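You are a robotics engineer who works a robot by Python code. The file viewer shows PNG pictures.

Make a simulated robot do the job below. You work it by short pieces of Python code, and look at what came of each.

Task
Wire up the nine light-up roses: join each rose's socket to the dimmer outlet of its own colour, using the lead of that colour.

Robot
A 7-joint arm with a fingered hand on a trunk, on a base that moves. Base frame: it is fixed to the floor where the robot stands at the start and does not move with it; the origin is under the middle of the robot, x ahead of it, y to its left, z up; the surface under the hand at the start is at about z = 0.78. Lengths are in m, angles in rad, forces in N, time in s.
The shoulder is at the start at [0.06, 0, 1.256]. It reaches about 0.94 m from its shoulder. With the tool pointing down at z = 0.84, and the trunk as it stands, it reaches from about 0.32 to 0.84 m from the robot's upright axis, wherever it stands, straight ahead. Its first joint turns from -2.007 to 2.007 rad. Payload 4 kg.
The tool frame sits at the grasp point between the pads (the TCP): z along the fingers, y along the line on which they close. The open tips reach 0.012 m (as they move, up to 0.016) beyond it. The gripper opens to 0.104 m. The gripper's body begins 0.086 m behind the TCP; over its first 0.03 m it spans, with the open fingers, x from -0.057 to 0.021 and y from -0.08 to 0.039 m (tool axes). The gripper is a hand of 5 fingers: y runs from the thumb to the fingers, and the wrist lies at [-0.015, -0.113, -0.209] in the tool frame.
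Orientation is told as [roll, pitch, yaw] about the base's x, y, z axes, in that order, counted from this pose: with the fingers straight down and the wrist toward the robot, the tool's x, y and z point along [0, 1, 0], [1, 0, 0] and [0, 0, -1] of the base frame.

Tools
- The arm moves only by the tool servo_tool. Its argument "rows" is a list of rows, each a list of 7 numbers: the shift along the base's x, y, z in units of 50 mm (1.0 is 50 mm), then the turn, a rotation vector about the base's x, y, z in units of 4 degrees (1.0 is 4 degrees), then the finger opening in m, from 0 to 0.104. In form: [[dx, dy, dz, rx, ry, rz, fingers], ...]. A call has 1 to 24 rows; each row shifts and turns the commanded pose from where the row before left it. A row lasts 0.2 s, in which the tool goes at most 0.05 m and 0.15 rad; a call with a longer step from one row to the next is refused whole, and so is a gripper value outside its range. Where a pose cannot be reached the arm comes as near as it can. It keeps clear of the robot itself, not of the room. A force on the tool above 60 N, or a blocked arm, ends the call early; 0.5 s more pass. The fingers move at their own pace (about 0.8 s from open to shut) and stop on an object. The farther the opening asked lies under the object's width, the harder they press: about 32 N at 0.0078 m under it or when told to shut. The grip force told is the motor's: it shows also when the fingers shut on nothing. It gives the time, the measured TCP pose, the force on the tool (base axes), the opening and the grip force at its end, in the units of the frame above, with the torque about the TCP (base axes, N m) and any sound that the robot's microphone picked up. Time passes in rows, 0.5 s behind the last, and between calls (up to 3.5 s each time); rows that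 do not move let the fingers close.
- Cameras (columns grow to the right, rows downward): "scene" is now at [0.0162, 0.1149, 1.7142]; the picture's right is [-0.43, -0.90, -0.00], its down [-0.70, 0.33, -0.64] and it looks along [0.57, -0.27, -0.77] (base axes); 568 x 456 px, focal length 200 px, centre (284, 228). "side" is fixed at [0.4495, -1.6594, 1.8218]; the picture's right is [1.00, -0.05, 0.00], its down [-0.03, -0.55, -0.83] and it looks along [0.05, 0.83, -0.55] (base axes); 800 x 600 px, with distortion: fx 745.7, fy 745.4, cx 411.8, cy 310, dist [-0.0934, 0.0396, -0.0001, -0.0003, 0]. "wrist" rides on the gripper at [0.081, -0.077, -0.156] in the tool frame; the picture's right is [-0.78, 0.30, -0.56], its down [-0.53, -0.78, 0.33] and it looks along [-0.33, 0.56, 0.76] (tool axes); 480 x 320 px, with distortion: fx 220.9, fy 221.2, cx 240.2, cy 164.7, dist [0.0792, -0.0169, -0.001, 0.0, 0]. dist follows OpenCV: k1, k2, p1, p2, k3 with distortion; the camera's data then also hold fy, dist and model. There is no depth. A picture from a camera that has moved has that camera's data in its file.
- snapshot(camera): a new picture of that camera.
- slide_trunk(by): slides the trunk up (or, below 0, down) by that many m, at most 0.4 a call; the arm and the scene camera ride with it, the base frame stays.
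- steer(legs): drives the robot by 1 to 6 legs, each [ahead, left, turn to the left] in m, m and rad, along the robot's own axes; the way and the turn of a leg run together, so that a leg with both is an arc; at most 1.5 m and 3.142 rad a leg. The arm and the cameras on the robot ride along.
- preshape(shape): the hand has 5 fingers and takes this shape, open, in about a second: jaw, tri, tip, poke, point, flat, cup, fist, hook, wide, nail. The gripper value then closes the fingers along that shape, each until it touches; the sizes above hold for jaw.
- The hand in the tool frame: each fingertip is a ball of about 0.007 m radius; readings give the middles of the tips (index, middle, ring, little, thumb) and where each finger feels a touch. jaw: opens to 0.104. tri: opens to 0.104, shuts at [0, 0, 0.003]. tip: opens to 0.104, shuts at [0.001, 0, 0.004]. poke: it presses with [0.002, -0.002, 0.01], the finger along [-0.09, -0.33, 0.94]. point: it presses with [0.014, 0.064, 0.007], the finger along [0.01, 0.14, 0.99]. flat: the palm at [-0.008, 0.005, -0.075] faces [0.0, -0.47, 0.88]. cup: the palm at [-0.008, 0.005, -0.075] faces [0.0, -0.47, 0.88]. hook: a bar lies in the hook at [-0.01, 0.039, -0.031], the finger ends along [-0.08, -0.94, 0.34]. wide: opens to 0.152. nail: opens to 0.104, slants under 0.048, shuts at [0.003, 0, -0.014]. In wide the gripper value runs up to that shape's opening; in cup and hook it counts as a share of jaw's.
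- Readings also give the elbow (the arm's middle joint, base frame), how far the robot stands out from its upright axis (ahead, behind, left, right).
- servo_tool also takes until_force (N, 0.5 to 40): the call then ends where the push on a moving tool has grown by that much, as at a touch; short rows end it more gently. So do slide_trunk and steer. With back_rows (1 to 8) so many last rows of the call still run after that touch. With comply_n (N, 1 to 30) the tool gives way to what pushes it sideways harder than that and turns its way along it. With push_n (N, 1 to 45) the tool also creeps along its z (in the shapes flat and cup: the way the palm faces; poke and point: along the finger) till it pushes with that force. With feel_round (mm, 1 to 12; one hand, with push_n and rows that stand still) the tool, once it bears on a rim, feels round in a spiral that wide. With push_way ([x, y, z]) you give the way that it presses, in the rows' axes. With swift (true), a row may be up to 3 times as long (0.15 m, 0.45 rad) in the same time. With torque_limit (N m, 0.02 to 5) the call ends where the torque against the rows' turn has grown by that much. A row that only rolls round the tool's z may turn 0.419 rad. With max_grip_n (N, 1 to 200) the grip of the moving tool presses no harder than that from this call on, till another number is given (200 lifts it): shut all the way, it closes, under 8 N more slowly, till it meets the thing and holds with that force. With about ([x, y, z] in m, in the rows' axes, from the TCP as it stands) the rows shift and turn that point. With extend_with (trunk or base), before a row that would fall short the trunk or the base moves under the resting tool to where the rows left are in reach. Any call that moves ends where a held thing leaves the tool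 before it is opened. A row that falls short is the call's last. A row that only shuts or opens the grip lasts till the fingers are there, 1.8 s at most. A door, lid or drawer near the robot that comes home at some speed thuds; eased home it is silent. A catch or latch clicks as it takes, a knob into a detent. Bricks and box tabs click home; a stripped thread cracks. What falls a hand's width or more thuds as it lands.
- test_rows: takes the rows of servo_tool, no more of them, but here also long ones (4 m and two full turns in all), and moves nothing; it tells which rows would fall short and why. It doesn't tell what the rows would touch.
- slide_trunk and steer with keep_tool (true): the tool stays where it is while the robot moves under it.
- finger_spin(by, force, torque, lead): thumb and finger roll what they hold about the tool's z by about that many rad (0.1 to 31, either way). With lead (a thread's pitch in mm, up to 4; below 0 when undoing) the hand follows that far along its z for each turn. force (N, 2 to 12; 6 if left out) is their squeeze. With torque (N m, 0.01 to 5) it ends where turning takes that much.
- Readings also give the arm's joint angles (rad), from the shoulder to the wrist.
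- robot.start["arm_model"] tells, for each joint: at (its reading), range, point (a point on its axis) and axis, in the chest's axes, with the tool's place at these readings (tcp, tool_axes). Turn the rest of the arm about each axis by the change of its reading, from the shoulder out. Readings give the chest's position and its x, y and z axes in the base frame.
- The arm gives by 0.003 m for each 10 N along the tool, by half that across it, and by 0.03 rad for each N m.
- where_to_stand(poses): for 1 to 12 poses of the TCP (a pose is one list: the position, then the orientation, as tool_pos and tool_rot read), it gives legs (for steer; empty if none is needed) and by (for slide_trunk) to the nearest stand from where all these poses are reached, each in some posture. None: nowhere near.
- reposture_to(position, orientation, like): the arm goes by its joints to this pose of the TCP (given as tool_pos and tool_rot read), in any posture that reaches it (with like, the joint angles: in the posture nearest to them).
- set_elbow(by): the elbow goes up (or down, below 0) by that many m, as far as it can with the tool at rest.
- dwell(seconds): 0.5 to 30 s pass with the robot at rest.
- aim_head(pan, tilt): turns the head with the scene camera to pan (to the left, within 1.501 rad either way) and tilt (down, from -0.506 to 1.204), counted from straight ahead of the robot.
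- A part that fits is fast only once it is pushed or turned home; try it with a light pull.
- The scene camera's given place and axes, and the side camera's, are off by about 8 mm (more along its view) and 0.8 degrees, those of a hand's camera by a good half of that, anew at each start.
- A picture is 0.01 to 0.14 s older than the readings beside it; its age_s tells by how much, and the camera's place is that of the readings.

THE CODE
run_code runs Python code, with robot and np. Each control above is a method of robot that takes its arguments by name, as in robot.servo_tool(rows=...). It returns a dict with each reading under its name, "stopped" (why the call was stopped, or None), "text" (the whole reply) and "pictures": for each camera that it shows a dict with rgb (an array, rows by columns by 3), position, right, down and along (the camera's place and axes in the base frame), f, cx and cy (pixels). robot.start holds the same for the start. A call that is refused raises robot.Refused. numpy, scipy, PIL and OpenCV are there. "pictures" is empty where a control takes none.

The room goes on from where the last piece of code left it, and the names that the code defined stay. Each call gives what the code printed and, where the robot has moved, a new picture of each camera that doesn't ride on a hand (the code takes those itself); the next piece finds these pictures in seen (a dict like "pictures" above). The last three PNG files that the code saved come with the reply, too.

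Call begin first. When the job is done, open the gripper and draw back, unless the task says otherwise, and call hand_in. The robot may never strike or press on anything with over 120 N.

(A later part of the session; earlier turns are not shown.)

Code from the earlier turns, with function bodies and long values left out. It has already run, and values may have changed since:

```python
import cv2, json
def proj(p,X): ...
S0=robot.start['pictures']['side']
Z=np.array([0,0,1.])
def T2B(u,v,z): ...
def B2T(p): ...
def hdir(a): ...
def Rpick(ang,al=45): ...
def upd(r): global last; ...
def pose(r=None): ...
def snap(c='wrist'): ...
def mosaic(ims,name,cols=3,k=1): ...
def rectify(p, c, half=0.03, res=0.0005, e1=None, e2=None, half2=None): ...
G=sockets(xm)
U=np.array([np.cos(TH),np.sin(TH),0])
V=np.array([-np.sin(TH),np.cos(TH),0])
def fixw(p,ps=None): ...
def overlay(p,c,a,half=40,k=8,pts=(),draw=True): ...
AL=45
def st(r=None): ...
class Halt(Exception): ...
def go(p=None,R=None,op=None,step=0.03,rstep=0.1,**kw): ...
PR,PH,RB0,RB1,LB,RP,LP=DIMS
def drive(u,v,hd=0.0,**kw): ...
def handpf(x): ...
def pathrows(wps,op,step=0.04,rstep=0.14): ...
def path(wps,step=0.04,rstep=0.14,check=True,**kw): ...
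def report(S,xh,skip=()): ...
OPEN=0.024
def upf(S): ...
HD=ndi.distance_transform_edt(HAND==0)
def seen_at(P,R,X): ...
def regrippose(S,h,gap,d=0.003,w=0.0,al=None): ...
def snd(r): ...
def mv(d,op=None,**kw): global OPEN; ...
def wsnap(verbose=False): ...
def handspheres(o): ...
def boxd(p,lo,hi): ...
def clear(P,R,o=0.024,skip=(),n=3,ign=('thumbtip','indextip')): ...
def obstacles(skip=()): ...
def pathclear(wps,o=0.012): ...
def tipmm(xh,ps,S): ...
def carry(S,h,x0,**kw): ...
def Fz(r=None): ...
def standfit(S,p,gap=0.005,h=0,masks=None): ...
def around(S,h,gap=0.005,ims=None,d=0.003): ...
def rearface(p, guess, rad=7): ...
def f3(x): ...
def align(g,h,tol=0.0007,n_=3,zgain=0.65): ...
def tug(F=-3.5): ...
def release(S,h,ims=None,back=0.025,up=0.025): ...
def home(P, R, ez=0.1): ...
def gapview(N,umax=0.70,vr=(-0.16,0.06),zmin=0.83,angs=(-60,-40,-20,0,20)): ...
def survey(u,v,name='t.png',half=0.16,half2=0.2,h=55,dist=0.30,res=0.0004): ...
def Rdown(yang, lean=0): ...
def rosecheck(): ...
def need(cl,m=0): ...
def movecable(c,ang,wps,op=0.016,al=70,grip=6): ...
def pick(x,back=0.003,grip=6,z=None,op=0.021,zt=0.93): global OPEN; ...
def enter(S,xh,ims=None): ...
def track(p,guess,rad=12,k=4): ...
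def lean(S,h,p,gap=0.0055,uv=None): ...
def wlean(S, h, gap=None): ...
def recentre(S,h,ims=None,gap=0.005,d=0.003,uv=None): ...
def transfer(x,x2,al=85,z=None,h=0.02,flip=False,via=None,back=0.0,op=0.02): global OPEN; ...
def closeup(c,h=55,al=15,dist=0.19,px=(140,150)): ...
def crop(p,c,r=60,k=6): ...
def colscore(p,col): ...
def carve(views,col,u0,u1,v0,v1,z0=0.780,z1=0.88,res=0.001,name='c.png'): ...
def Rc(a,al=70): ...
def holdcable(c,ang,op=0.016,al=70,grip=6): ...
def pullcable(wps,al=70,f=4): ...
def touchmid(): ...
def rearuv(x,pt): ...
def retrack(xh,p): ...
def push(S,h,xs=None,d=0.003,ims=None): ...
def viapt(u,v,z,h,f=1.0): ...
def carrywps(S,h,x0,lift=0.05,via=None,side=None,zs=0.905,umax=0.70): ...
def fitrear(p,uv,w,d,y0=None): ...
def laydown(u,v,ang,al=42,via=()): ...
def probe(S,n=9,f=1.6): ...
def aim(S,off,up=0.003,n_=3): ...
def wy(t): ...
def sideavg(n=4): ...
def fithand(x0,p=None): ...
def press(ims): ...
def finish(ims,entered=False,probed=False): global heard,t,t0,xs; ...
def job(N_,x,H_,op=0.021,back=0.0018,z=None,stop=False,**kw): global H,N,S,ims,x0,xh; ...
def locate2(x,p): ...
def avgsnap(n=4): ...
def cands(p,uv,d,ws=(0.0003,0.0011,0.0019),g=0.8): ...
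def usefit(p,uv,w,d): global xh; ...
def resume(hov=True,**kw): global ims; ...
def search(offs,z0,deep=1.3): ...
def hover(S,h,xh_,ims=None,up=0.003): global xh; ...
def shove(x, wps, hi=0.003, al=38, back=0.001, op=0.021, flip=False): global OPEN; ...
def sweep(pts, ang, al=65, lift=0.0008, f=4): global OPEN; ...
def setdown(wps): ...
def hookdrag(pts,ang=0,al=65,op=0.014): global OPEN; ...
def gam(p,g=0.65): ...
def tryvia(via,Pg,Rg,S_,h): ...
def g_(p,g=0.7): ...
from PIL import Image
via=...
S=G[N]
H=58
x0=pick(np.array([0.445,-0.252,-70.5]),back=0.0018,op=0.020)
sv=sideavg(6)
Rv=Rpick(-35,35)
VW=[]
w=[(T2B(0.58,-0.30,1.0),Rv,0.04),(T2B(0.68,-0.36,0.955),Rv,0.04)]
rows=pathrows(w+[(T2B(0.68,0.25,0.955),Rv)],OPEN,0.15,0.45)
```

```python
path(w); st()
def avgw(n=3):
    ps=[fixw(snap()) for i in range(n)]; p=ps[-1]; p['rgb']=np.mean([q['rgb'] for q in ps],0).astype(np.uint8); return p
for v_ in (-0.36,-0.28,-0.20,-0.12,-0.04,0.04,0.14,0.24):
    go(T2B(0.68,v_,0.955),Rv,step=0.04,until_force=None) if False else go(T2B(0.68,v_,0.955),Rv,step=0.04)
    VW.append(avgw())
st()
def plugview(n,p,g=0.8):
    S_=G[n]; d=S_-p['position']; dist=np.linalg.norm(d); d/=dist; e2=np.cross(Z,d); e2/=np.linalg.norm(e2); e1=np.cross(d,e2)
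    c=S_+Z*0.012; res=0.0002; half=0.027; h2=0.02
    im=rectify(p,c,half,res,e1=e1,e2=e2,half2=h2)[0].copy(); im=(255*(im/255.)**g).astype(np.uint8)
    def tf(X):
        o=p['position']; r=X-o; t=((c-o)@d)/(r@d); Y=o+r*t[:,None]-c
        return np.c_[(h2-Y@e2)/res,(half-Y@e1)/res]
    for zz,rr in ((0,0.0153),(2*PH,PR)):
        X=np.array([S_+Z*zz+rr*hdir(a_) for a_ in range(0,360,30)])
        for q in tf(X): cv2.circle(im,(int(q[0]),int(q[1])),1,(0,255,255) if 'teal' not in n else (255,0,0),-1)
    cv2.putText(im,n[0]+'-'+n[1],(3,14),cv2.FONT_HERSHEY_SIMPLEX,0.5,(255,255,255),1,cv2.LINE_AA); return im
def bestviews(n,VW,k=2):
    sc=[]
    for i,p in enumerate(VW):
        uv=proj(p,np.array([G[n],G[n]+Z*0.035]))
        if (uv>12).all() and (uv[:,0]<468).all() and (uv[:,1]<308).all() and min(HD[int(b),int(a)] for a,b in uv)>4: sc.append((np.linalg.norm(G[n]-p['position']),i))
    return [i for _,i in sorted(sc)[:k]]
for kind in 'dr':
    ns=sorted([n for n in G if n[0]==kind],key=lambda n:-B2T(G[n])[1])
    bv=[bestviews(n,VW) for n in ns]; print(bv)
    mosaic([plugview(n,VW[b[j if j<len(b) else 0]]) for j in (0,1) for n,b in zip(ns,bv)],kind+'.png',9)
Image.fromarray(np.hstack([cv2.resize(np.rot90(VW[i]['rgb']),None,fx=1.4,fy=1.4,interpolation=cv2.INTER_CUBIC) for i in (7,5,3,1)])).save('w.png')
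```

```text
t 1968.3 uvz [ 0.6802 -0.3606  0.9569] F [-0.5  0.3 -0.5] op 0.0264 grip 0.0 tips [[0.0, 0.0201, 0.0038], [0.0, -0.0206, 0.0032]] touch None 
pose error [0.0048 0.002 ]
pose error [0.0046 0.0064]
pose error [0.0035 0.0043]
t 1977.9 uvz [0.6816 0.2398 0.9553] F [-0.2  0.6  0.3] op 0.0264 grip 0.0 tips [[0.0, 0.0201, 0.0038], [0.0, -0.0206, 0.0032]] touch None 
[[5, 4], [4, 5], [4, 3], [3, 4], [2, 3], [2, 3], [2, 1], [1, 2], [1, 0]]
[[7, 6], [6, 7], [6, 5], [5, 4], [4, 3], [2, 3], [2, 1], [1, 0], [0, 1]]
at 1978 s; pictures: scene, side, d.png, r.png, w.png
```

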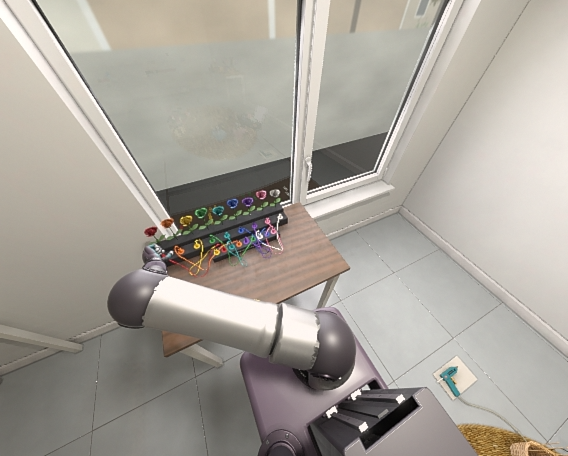

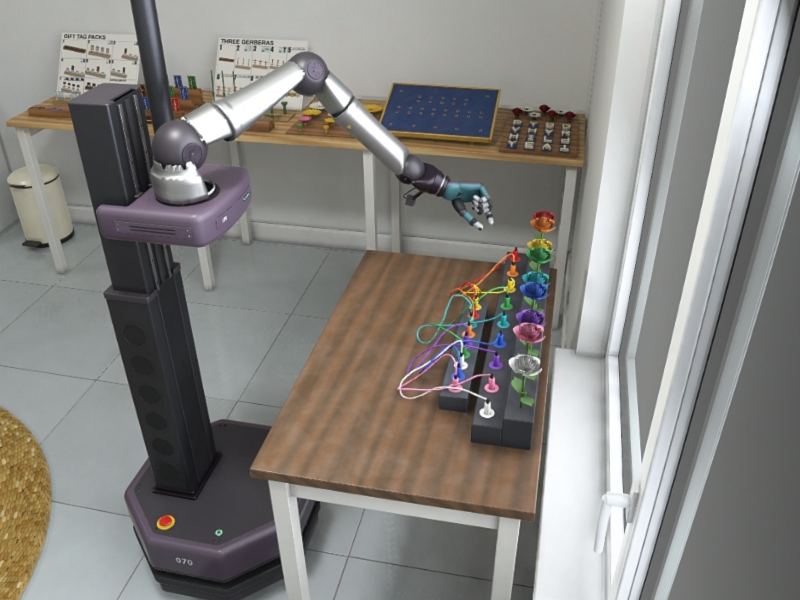

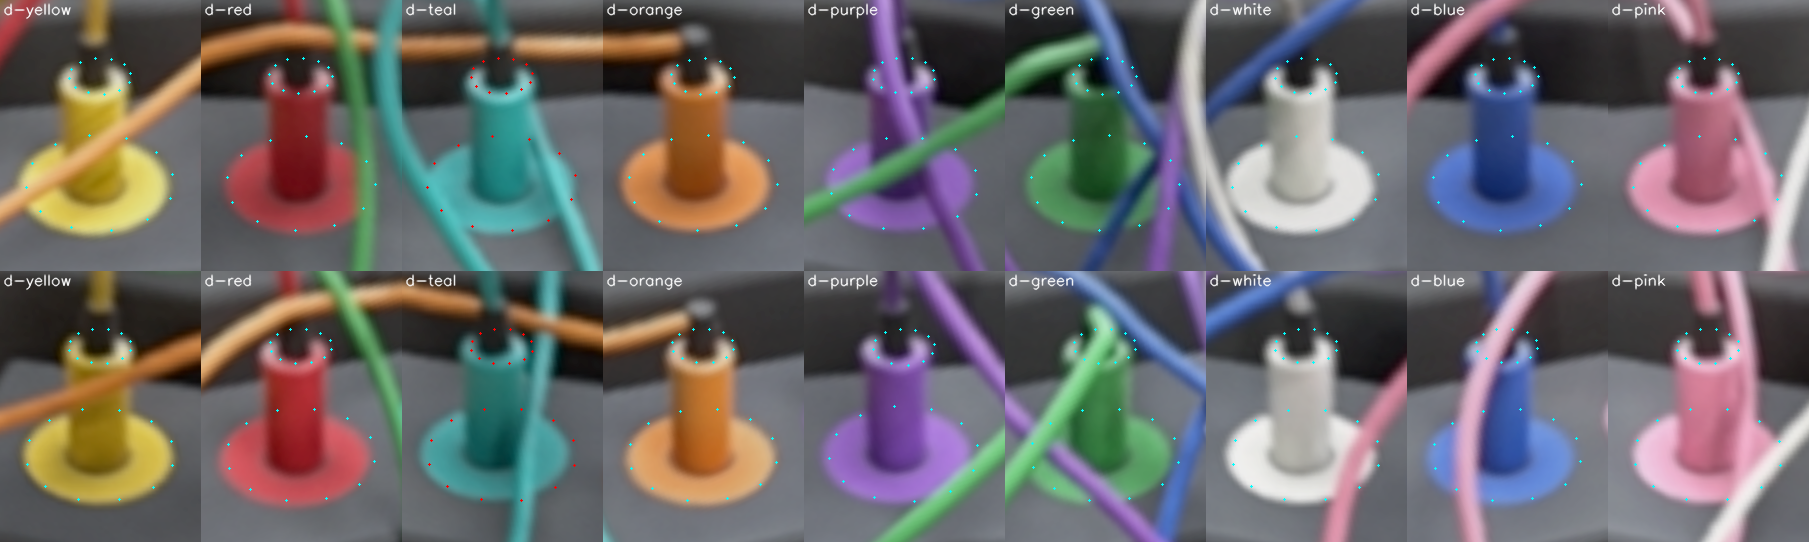

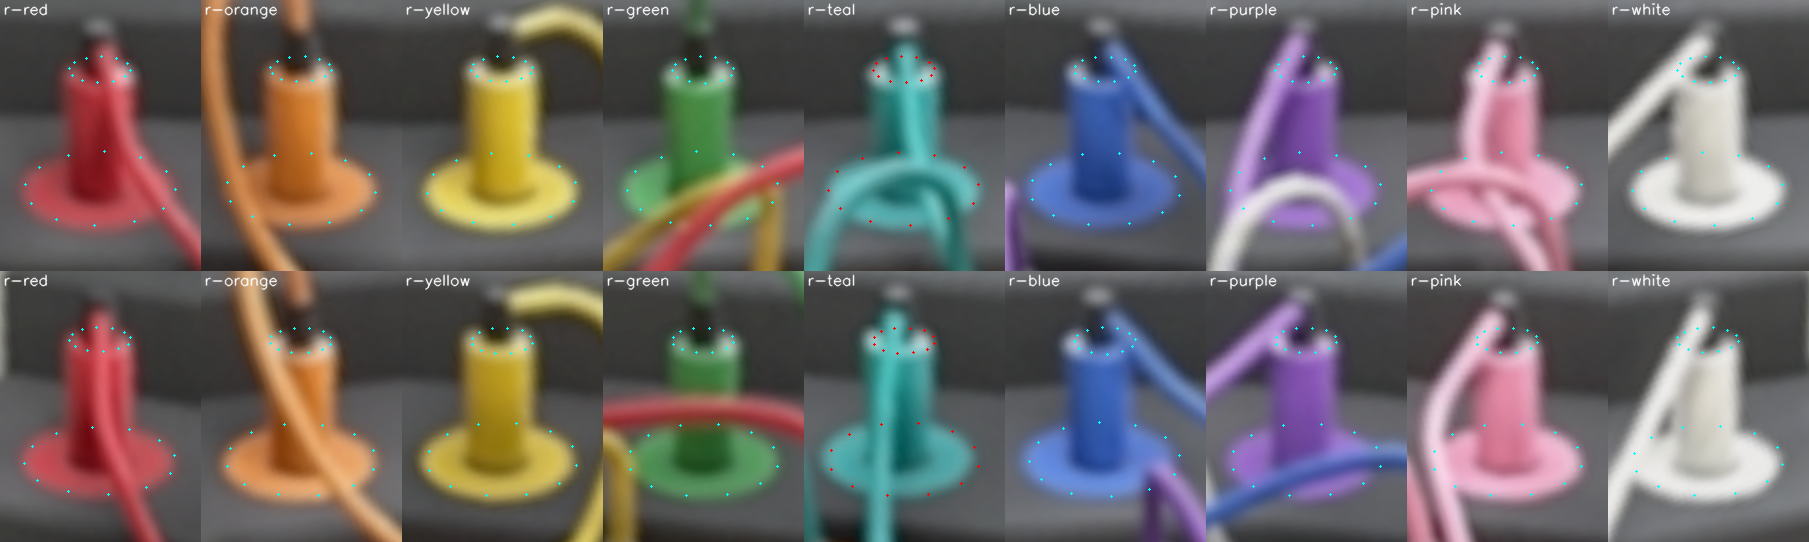

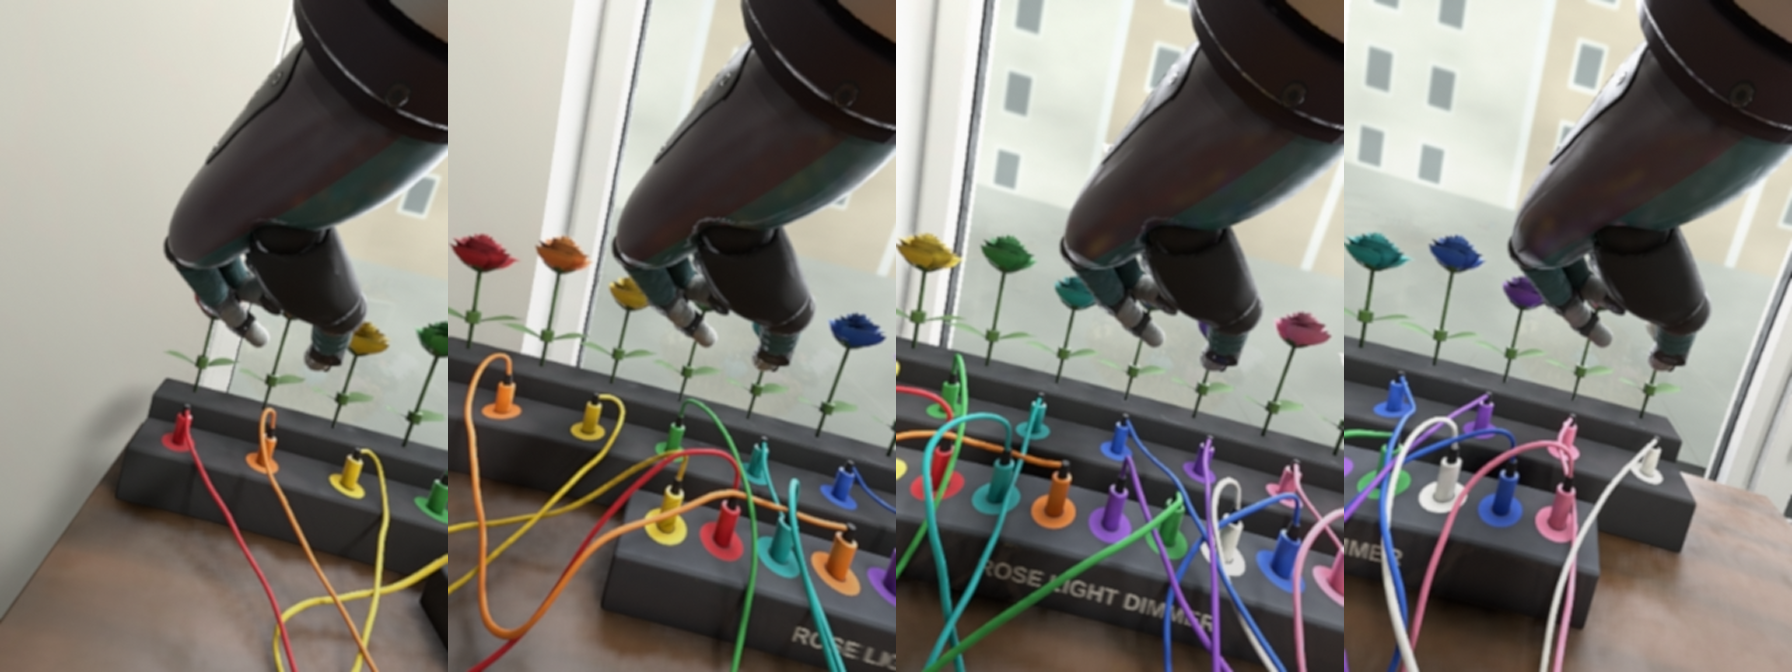

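```python
go(T2B(0.60,0.18,1.04),Rv,step=0.04); go(T2B(0.50,-0.10,1.08),Rpick(-20,55),step=0.04,rstep=0.1)
r=upd(robot.servo_tool(rows=[[0,0,0,0,0,0,0.104]]*3)); r=upd(robot.dwell(seconds=5)); print(r['text'][:500]); st()
Image.fromarray(cv2.resize(rosecheck(),None,fx=3.4,fy=3.4,interpolation=cv2.INTER_CUBIC)).save('rc.png')
a=S0['rgb'].astype(float); b=np.mean([snap('side')['rgb'] for i in range(3)],0); b*=a.mean()/b.mean()
Image.fromarray(np.hstack([a,np.clip(np.abs(a-b)*3,0,255)]).astype(np.uint8)).save('df.png')
Image.fromarray(crop(sideavg(6),T2B(0.69,-0.03,0.85),115,4)).save('s.png')
```

```text
pose error [0.0046 0.0045]
time: 1992.0
tool_pos: [0.4616, -0.2264, 1.0811]
tool_rot: [-0.613, 0.001, 0.97]
wrist_force: [-0.4, 0.3, -1.0]
mean force: [-0.06, 0.01, -0.07]
torque: [-0.01, -0.01, 0.02]
opening: 0.0911
finger_force: 0.1
shape: tip
fingertips: [[-0.0002, 0.0587, 0.0019], [-0.0096, -0.0042, -0.0471], [-0.0252, -0.0073, -0.0559], [-0.036, -0.0079, -0.0622], [-0.0003, -0.0583, 0.0015]]
joint angles: [0.262, 0.426, 0.12, 2.246, -1.176, -0.534, -0.304]
elbow: [0.153, -0.2113, 1.5719]
trunk travel left (down, up):
t 1992.0 uvz [ 0.5038 -0.1023  1.0811] F [-0.1 -0.  -0.1] op 0.0911 grip 0.1 tips [[-0.0002, 0.0587, 0.0019], [-0.0003, -0.0583, 0.0015]] touch None
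at 1993 s; pictures: scene, side, rc.png, df.png, s.png
```

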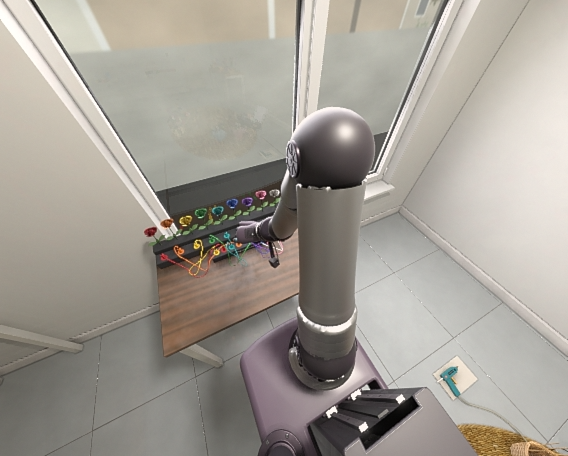

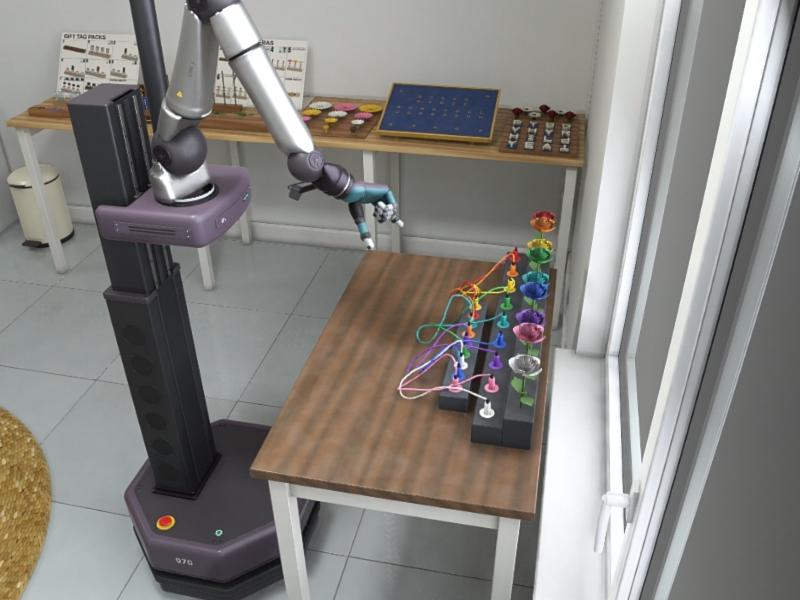

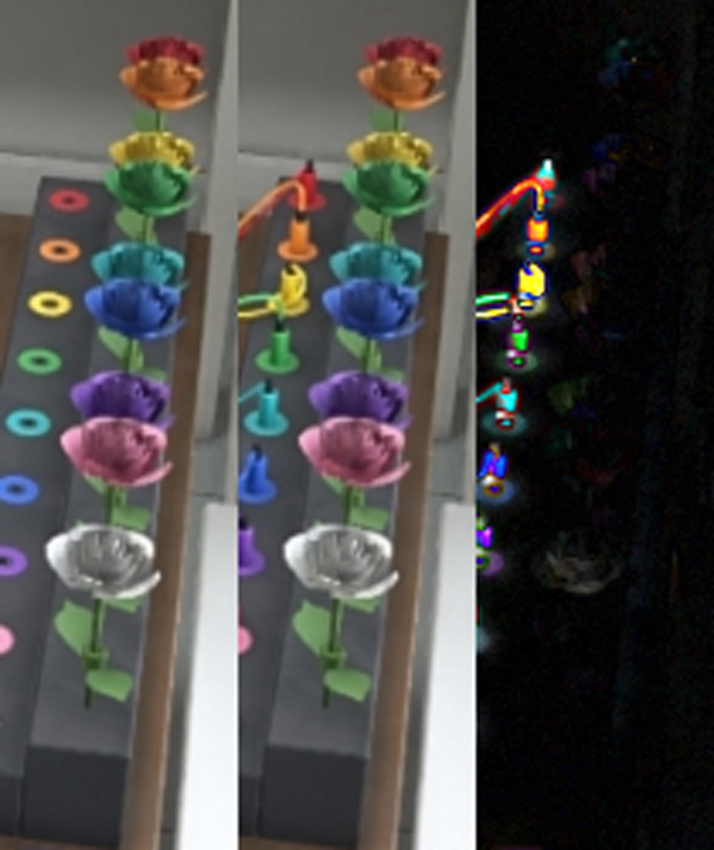

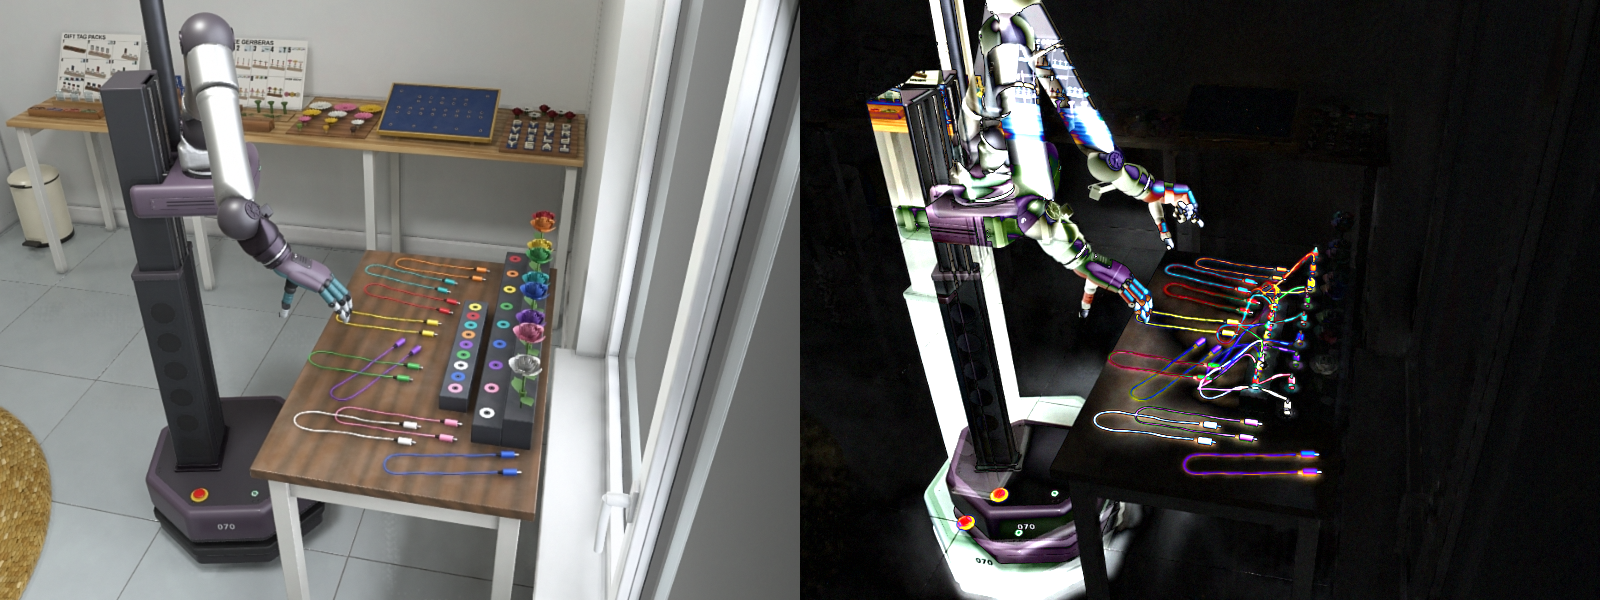

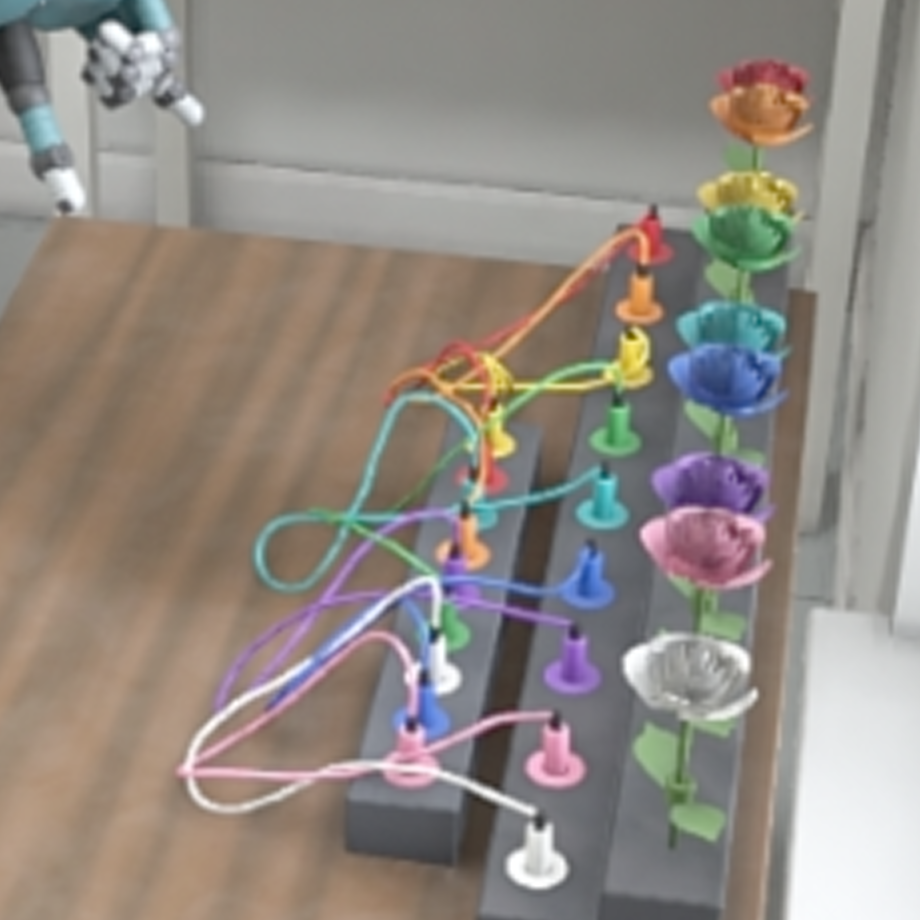

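Request:
hand_in()

```text
Handed in.
```

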